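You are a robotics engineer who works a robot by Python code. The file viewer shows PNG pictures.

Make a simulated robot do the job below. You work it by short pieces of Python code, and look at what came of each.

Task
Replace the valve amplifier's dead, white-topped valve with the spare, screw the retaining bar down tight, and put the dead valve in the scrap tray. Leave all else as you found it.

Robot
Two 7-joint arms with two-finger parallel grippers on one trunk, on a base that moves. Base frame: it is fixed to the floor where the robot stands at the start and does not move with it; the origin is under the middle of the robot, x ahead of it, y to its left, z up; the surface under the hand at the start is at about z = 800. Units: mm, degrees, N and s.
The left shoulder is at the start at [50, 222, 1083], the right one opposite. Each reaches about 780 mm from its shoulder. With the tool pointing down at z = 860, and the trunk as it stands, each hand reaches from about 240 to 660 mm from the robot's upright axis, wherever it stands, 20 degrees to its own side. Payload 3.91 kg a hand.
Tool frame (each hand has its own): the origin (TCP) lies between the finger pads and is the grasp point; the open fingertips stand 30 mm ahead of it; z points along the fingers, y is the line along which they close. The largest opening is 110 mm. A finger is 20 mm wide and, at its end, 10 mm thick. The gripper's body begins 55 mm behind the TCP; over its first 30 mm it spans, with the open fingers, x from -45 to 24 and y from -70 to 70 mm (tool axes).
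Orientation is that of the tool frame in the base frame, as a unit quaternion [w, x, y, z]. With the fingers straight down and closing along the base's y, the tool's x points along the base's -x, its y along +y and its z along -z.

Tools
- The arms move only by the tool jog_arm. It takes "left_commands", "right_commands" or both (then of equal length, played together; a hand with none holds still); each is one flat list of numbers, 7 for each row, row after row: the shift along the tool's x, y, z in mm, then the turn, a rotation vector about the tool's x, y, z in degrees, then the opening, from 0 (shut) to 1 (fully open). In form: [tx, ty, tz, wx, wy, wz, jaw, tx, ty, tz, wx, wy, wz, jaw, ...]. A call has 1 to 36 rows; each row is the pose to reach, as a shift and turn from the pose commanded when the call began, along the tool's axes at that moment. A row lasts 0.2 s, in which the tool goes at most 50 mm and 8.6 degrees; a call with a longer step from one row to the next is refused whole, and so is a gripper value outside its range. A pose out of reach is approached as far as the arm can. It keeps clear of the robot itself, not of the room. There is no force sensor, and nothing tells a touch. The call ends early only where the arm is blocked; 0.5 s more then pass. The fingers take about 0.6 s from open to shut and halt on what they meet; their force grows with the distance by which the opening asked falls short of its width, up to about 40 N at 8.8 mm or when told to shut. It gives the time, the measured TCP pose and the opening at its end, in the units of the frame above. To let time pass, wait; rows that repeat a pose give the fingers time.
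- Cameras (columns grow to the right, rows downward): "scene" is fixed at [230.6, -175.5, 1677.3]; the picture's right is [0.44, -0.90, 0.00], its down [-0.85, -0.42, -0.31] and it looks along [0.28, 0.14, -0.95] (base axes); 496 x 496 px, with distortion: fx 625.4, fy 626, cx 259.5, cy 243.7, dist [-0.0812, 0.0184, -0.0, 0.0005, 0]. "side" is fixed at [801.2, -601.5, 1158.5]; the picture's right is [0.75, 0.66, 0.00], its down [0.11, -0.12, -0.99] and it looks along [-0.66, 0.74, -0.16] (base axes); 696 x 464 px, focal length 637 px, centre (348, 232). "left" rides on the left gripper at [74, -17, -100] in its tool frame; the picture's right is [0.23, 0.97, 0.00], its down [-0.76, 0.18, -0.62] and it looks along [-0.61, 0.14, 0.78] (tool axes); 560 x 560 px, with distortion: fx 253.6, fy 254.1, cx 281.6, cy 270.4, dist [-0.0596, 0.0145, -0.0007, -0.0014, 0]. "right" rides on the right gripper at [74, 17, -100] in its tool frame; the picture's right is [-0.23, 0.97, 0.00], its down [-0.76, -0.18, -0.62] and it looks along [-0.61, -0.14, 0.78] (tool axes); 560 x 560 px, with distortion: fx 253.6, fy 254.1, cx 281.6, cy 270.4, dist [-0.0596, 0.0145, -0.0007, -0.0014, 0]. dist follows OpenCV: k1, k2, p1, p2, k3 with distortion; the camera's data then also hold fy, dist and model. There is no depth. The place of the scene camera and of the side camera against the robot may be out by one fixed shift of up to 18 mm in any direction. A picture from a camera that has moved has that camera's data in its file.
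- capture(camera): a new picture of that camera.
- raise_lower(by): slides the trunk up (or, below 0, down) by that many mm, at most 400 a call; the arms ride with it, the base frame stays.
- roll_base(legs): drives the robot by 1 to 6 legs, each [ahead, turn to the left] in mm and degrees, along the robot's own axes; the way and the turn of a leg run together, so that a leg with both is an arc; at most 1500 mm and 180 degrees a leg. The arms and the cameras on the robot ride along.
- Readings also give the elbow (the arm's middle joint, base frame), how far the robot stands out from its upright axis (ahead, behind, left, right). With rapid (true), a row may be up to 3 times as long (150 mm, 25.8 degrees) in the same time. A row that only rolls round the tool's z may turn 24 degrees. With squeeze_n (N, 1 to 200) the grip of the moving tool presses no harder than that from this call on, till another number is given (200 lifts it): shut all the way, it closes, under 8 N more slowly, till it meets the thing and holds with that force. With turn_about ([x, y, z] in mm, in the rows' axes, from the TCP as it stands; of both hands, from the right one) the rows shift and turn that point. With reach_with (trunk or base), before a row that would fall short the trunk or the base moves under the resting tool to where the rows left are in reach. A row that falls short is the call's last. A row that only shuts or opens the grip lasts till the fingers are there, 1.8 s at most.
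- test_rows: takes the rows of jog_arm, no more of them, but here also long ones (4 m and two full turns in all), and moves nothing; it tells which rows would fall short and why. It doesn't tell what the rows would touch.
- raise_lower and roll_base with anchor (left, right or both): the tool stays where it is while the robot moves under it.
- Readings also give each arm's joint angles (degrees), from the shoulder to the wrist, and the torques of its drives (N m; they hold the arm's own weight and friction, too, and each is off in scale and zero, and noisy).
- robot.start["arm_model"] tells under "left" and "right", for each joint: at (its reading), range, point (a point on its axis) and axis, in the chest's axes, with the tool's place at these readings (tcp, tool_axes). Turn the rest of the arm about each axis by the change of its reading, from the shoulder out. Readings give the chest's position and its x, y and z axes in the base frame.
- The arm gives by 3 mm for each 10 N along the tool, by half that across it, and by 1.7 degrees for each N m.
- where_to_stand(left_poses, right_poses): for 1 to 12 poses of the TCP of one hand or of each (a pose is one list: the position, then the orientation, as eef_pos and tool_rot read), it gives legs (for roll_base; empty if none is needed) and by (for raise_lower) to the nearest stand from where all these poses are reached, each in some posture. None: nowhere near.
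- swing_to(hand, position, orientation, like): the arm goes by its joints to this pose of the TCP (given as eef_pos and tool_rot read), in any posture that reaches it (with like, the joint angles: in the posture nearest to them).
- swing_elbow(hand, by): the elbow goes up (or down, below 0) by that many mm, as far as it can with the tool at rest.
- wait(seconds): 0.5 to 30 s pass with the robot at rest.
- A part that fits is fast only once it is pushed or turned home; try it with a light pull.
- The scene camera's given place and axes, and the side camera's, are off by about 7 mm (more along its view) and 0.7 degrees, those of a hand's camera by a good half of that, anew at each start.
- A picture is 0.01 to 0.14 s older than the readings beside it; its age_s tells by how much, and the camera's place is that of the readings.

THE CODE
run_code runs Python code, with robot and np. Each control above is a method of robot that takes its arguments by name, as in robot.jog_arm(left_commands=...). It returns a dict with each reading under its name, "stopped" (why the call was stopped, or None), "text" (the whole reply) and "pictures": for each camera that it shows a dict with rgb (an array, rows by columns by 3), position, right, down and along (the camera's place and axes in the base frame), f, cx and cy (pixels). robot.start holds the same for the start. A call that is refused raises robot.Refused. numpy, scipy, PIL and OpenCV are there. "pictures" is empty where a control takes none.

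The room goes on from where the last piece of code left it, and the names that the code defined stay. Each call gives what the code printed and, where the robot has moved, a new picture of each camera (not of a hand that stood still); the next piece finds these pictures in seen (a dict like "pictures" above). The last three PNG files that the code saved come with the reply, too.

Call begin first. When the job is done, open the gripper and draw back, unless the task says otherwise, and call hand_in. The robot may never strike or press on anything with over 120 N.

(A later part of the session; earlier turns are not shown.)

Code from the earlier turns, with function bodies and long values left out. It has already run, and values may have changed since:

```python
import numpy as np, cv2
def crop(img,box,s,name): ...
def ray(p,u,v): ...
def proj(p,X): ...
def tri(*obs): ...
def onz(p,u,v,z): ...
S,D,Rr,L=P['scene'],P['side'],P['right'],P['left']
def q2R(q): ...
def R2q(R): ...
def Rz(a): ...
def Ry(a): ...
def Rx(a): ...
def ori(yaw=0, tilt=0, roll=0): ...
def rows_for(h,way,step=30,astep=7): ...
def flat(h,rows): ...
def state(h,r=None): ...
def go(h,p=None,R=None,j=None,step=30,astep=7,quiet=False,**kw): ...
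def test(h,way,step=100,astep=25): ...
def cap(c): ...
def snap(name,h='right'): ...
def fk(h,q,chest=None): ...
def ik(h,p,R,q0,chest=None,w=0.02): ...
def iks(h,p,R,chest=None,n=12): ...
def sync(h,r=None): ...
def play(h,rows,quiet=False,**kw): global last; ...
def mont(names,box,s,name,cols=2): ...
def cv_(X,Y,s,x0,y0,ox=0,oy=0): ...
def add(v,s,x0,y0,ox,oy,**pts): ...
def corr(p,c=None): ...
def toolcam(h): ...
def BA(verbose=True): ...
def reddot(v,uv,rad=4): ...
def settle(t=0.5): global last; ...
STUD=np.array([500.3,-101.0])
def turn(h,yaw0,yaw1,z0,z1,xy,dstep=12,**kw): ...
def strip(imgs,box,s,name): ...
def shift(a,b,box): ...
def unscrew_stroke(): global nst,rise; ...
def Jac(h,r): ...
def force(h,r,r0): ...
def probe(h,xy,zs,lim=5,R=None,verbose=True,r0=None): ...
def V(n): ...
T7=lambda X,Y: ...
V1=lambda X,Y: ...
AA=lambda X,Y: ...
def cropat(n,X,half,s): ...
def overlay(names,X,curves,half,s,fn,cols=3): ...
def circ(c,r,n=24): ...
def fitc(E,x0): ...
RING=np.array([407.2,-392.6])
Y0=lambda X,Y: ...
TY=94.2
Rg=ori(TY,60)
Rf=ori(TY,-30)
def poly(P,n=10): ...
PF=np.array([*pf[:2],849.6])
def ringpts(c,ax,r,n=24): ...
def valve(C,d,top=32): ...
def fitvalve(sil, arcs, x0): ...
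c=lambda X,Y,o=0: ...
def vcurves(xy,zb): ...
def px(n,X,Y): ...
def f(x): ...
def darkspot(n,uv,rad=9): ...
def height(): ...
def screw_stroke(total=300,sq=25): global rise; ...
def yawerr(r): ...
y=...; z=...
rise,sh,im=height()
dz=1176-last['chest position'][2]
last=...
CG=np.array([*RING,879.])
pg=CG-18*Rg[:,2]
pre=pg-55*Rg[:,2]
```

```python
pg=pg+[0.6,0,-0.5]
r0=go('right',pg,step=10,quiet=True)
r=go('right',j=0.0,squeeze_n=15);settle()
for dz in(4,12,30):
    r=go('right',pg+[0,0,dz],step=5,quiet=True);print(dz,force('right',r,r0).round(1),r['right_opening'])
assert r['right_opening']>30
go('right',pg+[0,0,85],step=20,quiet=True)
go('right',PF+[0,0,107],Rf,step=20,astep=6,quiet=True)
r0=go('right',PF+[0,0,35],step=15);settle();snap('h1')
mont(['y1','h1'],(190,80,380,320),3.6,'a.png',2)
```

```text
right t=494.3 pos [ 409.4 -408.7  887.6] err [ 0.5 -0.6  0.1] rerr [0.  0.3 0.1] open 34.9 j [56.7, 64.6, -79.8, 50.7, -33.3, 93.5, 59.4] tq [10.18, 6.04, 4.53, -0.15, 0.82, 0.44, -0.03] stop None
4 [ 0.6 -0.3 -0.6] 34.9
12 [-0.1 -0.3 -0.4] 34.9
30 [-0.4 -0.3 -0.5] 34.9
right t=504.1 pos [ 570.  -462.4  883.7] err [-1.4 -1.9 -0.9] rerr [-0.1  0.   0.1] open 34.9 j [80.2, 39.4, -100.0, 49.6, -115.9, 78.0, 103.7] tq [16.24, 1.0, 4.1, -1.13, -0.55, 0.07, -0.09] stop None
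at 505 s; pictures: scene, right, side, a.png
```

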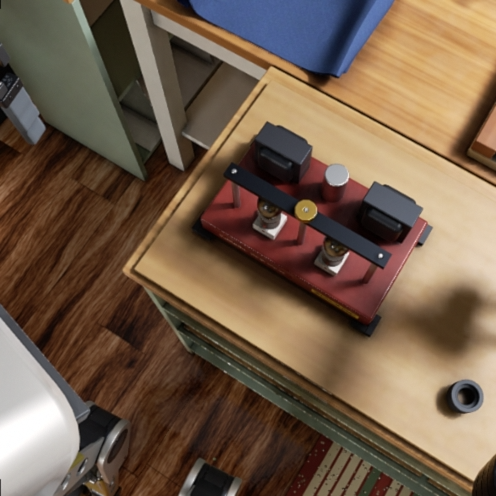

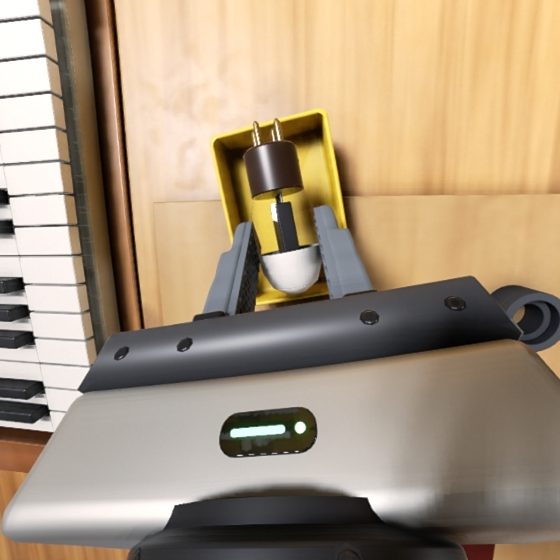

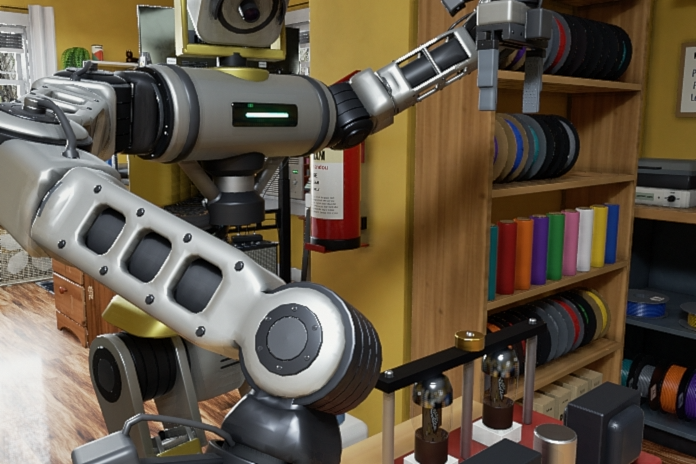

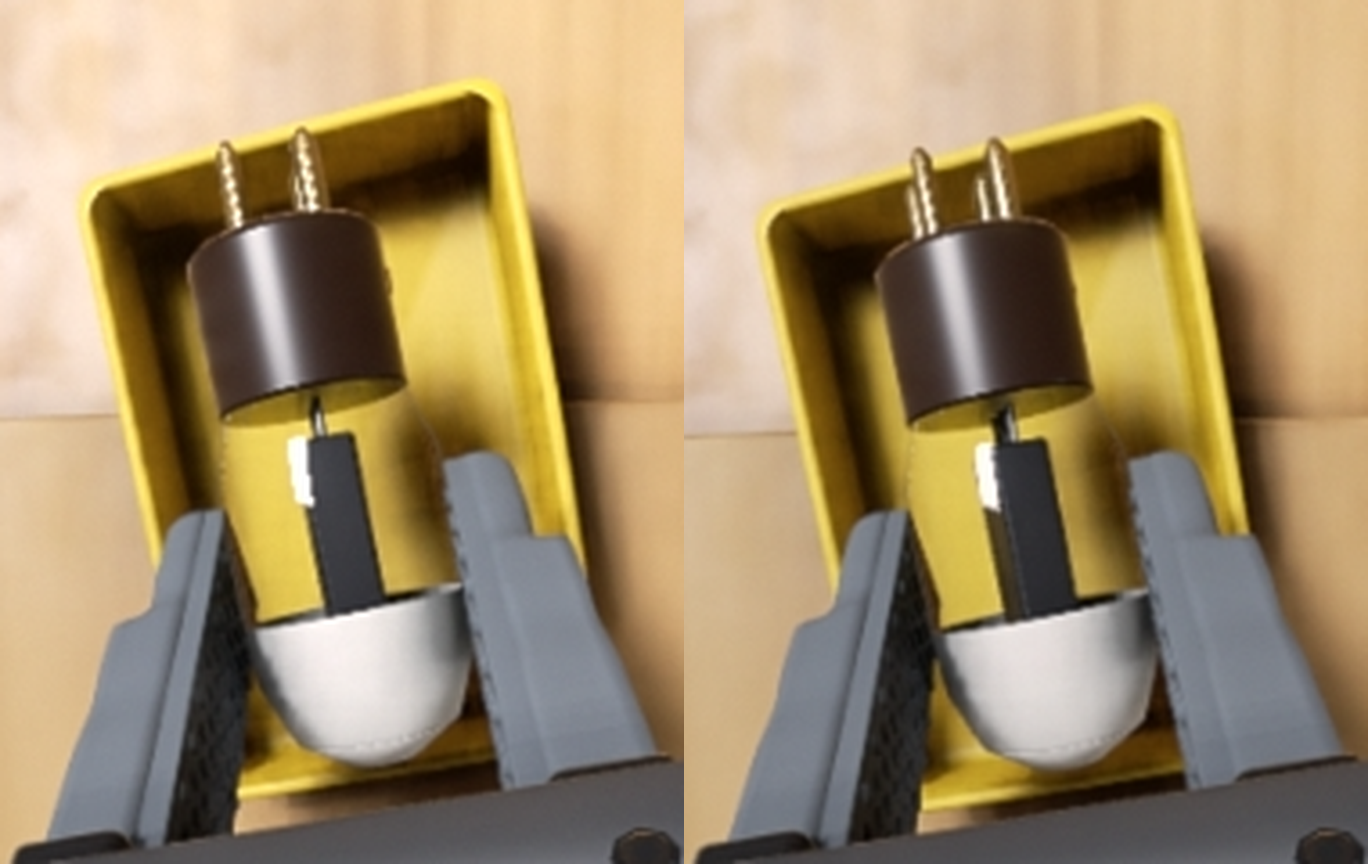

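```python
xy=PF[:2]+[0.3,0.8]
zt,F=probe('right',xy,[874,866,859,854,851.5,850,849,848,847,846,845],lim=2.8)
assert zt is not None and zt<852
go('right',(*xy,zt+1.0),quiet=True)
go('right',j=0.365,quiet=True);settle(0.7)
go('right',(*xy,865),step=4,quiet=True)
go('right',(*xy,900),step=8,quiet=True)
go('right',(*xy,950),j=1.0,step=20,squeeze_n=200);settle(3.0);snap('h2')
mont(['y5','h2'],(190,110,390,310),3.6,'a.png',2)
```

```text
874 [ 571.6 -460.7  873.8] [-0. -0. -0.] 34.9
866 [ 570.9 -461.4  866.7] [-1.   0.2  1.6] 34.9
859 [ 571.6 -458.7  858.1] [-1.1  1.2  1.9] 34.9
854 [ 571. -459.  854.] [-1.   1.2  1.8] 34.9
851.5 [ 573.8 -459.   851.6] [-0.1  1.   0.8] 34.9
850 [ 571.4 -459.4  850.3] [-1.1  0.9  2. ] 34.9
849 [ 571.5 -459.6  850.1] [-1.   0.5  4.1] 34.9
right t=516.6 pos [ 571.6 -459.4  951.2] err [-0.1  0.3  1.2] rerr [-0.  -0.   0.1] open 110.1 j [87.7, 42.2, -100.2, 55.5, -114.5, 85.0, 102.7] tq [15.81, 0.33, 4.64, -0.86, -0.52, 0.16, -0.02] stop None
at 520 s; pictures: scene, right, side, a.png
```

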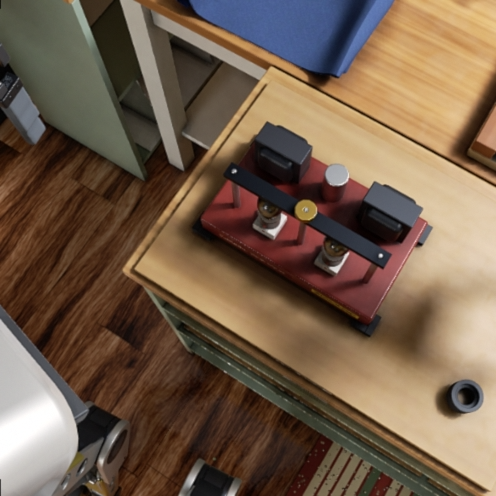

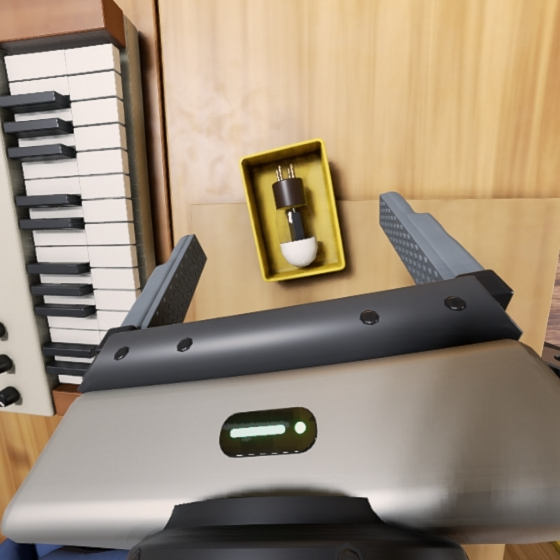

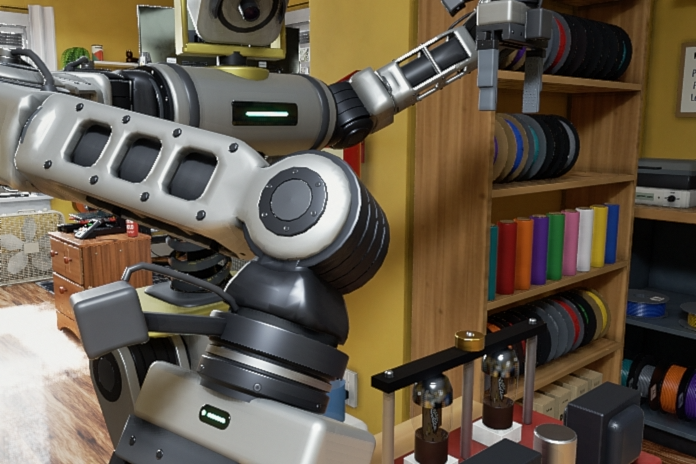

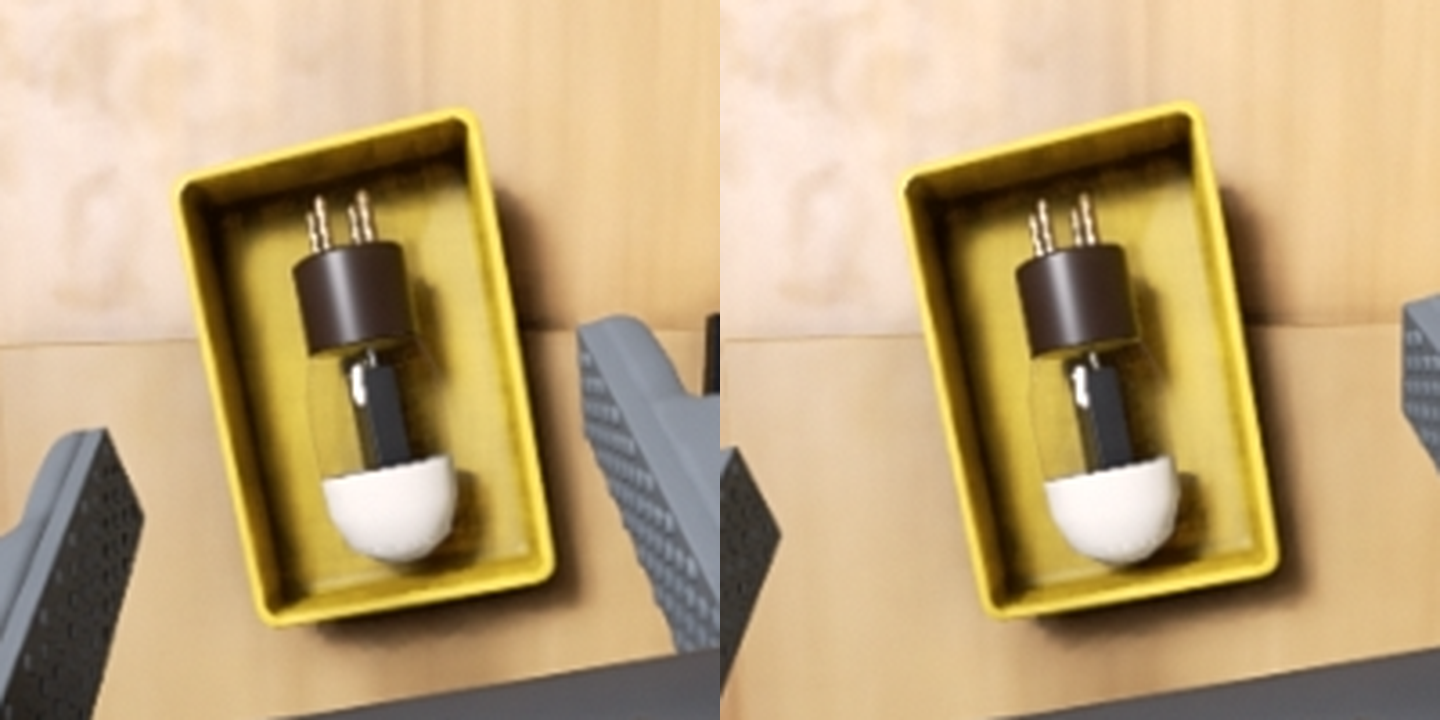

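```python
go('right',(480,-420,1060),ori(TY,0),quiet=True)
turn('right',TY,340,1060,1060,(480,-420),dstep=20,quiet=True)
go('right',(400,-210,1040),ori(-5,22),step=25,quiet=True);settle();snap('f0')
go('right',(380,-320,1120),ori(-5,0),step=25);settle(3);snap('f1')
mont(['f0'],(230,120,480,310),5,'a.png',1)
strip([S['rgb'],cap('scene')['rgb']],(150,90,496,440),2.2,'b.png')
```

```text
right t=528.8 pos [ 378.5 -320.3 1120.9] err [-1.5 -0.3  0.9] rerr [ 0.3 -0.1  0.2] open 110.1 j [99.7, 69.7, -76.6, 110.8, -78.2, 109.4, -131.7] tq [9.54, -1.62, 5.39, -0.66, -0.06, 0.02, 0.0] stop None
at 532 s; pictures: scene, right, side, a.png, b.png
```

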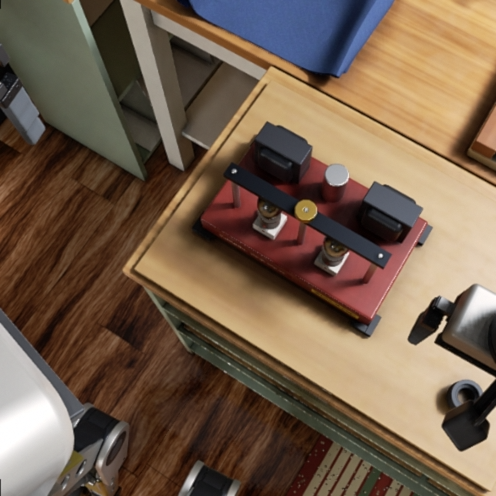

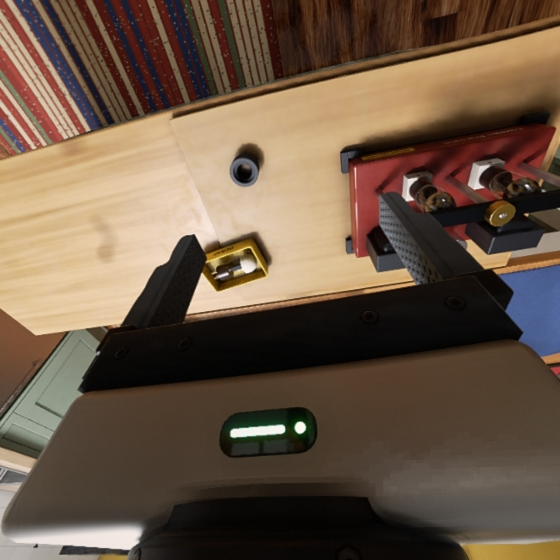

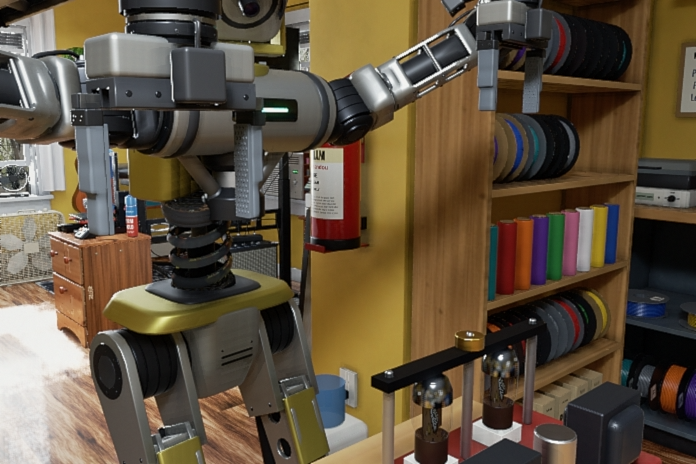

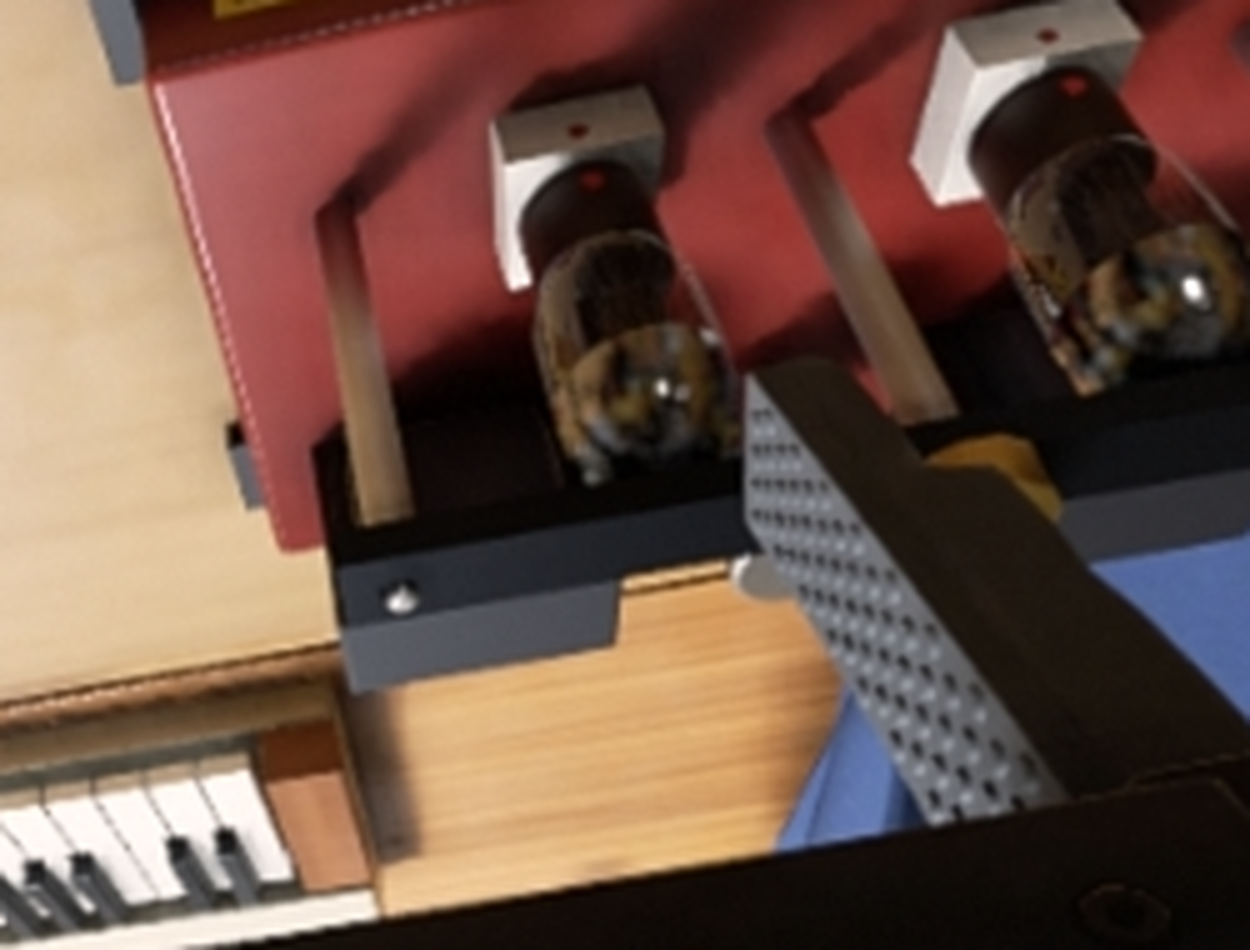

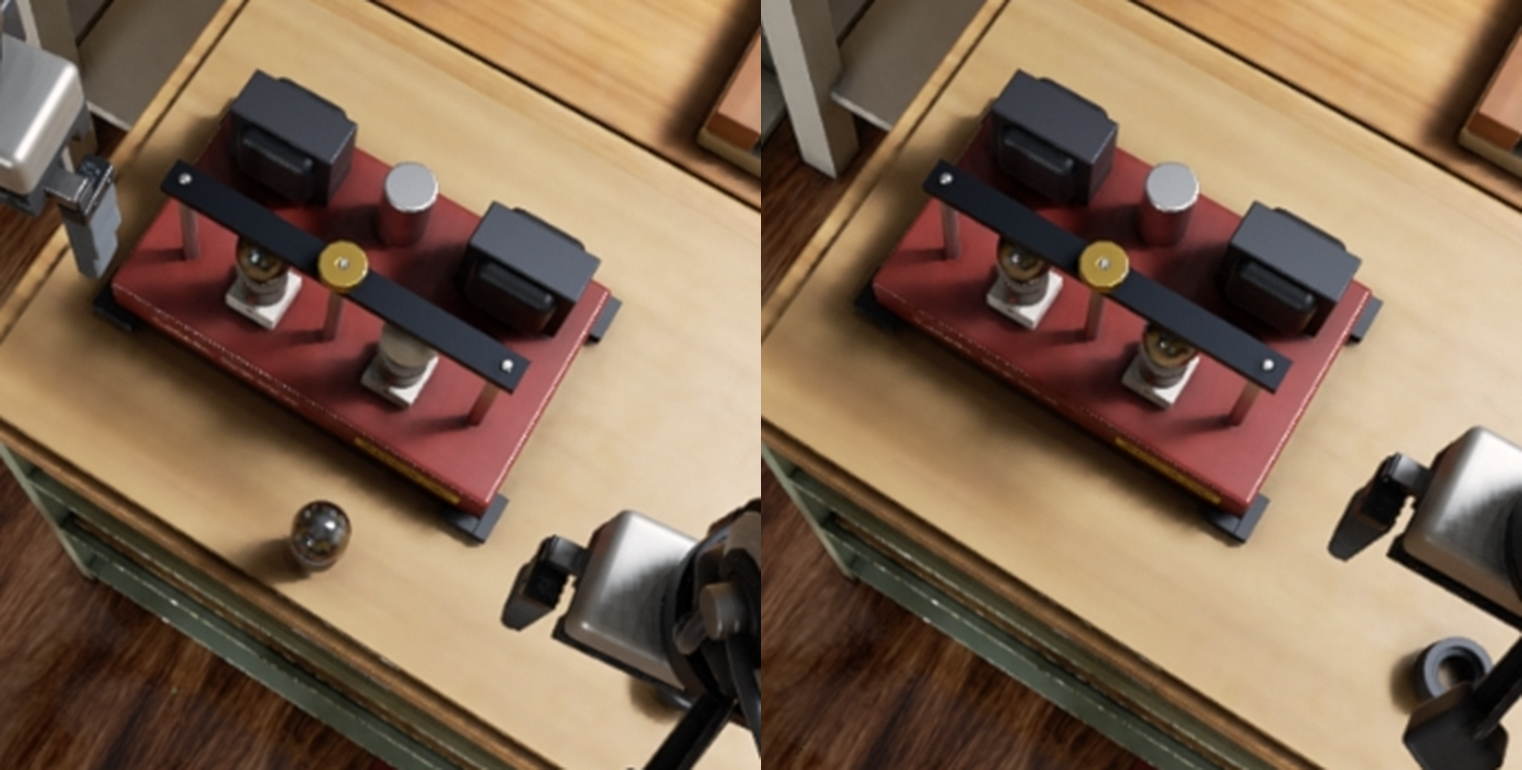

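Request:
hand_in()

```text
Handed in.
```

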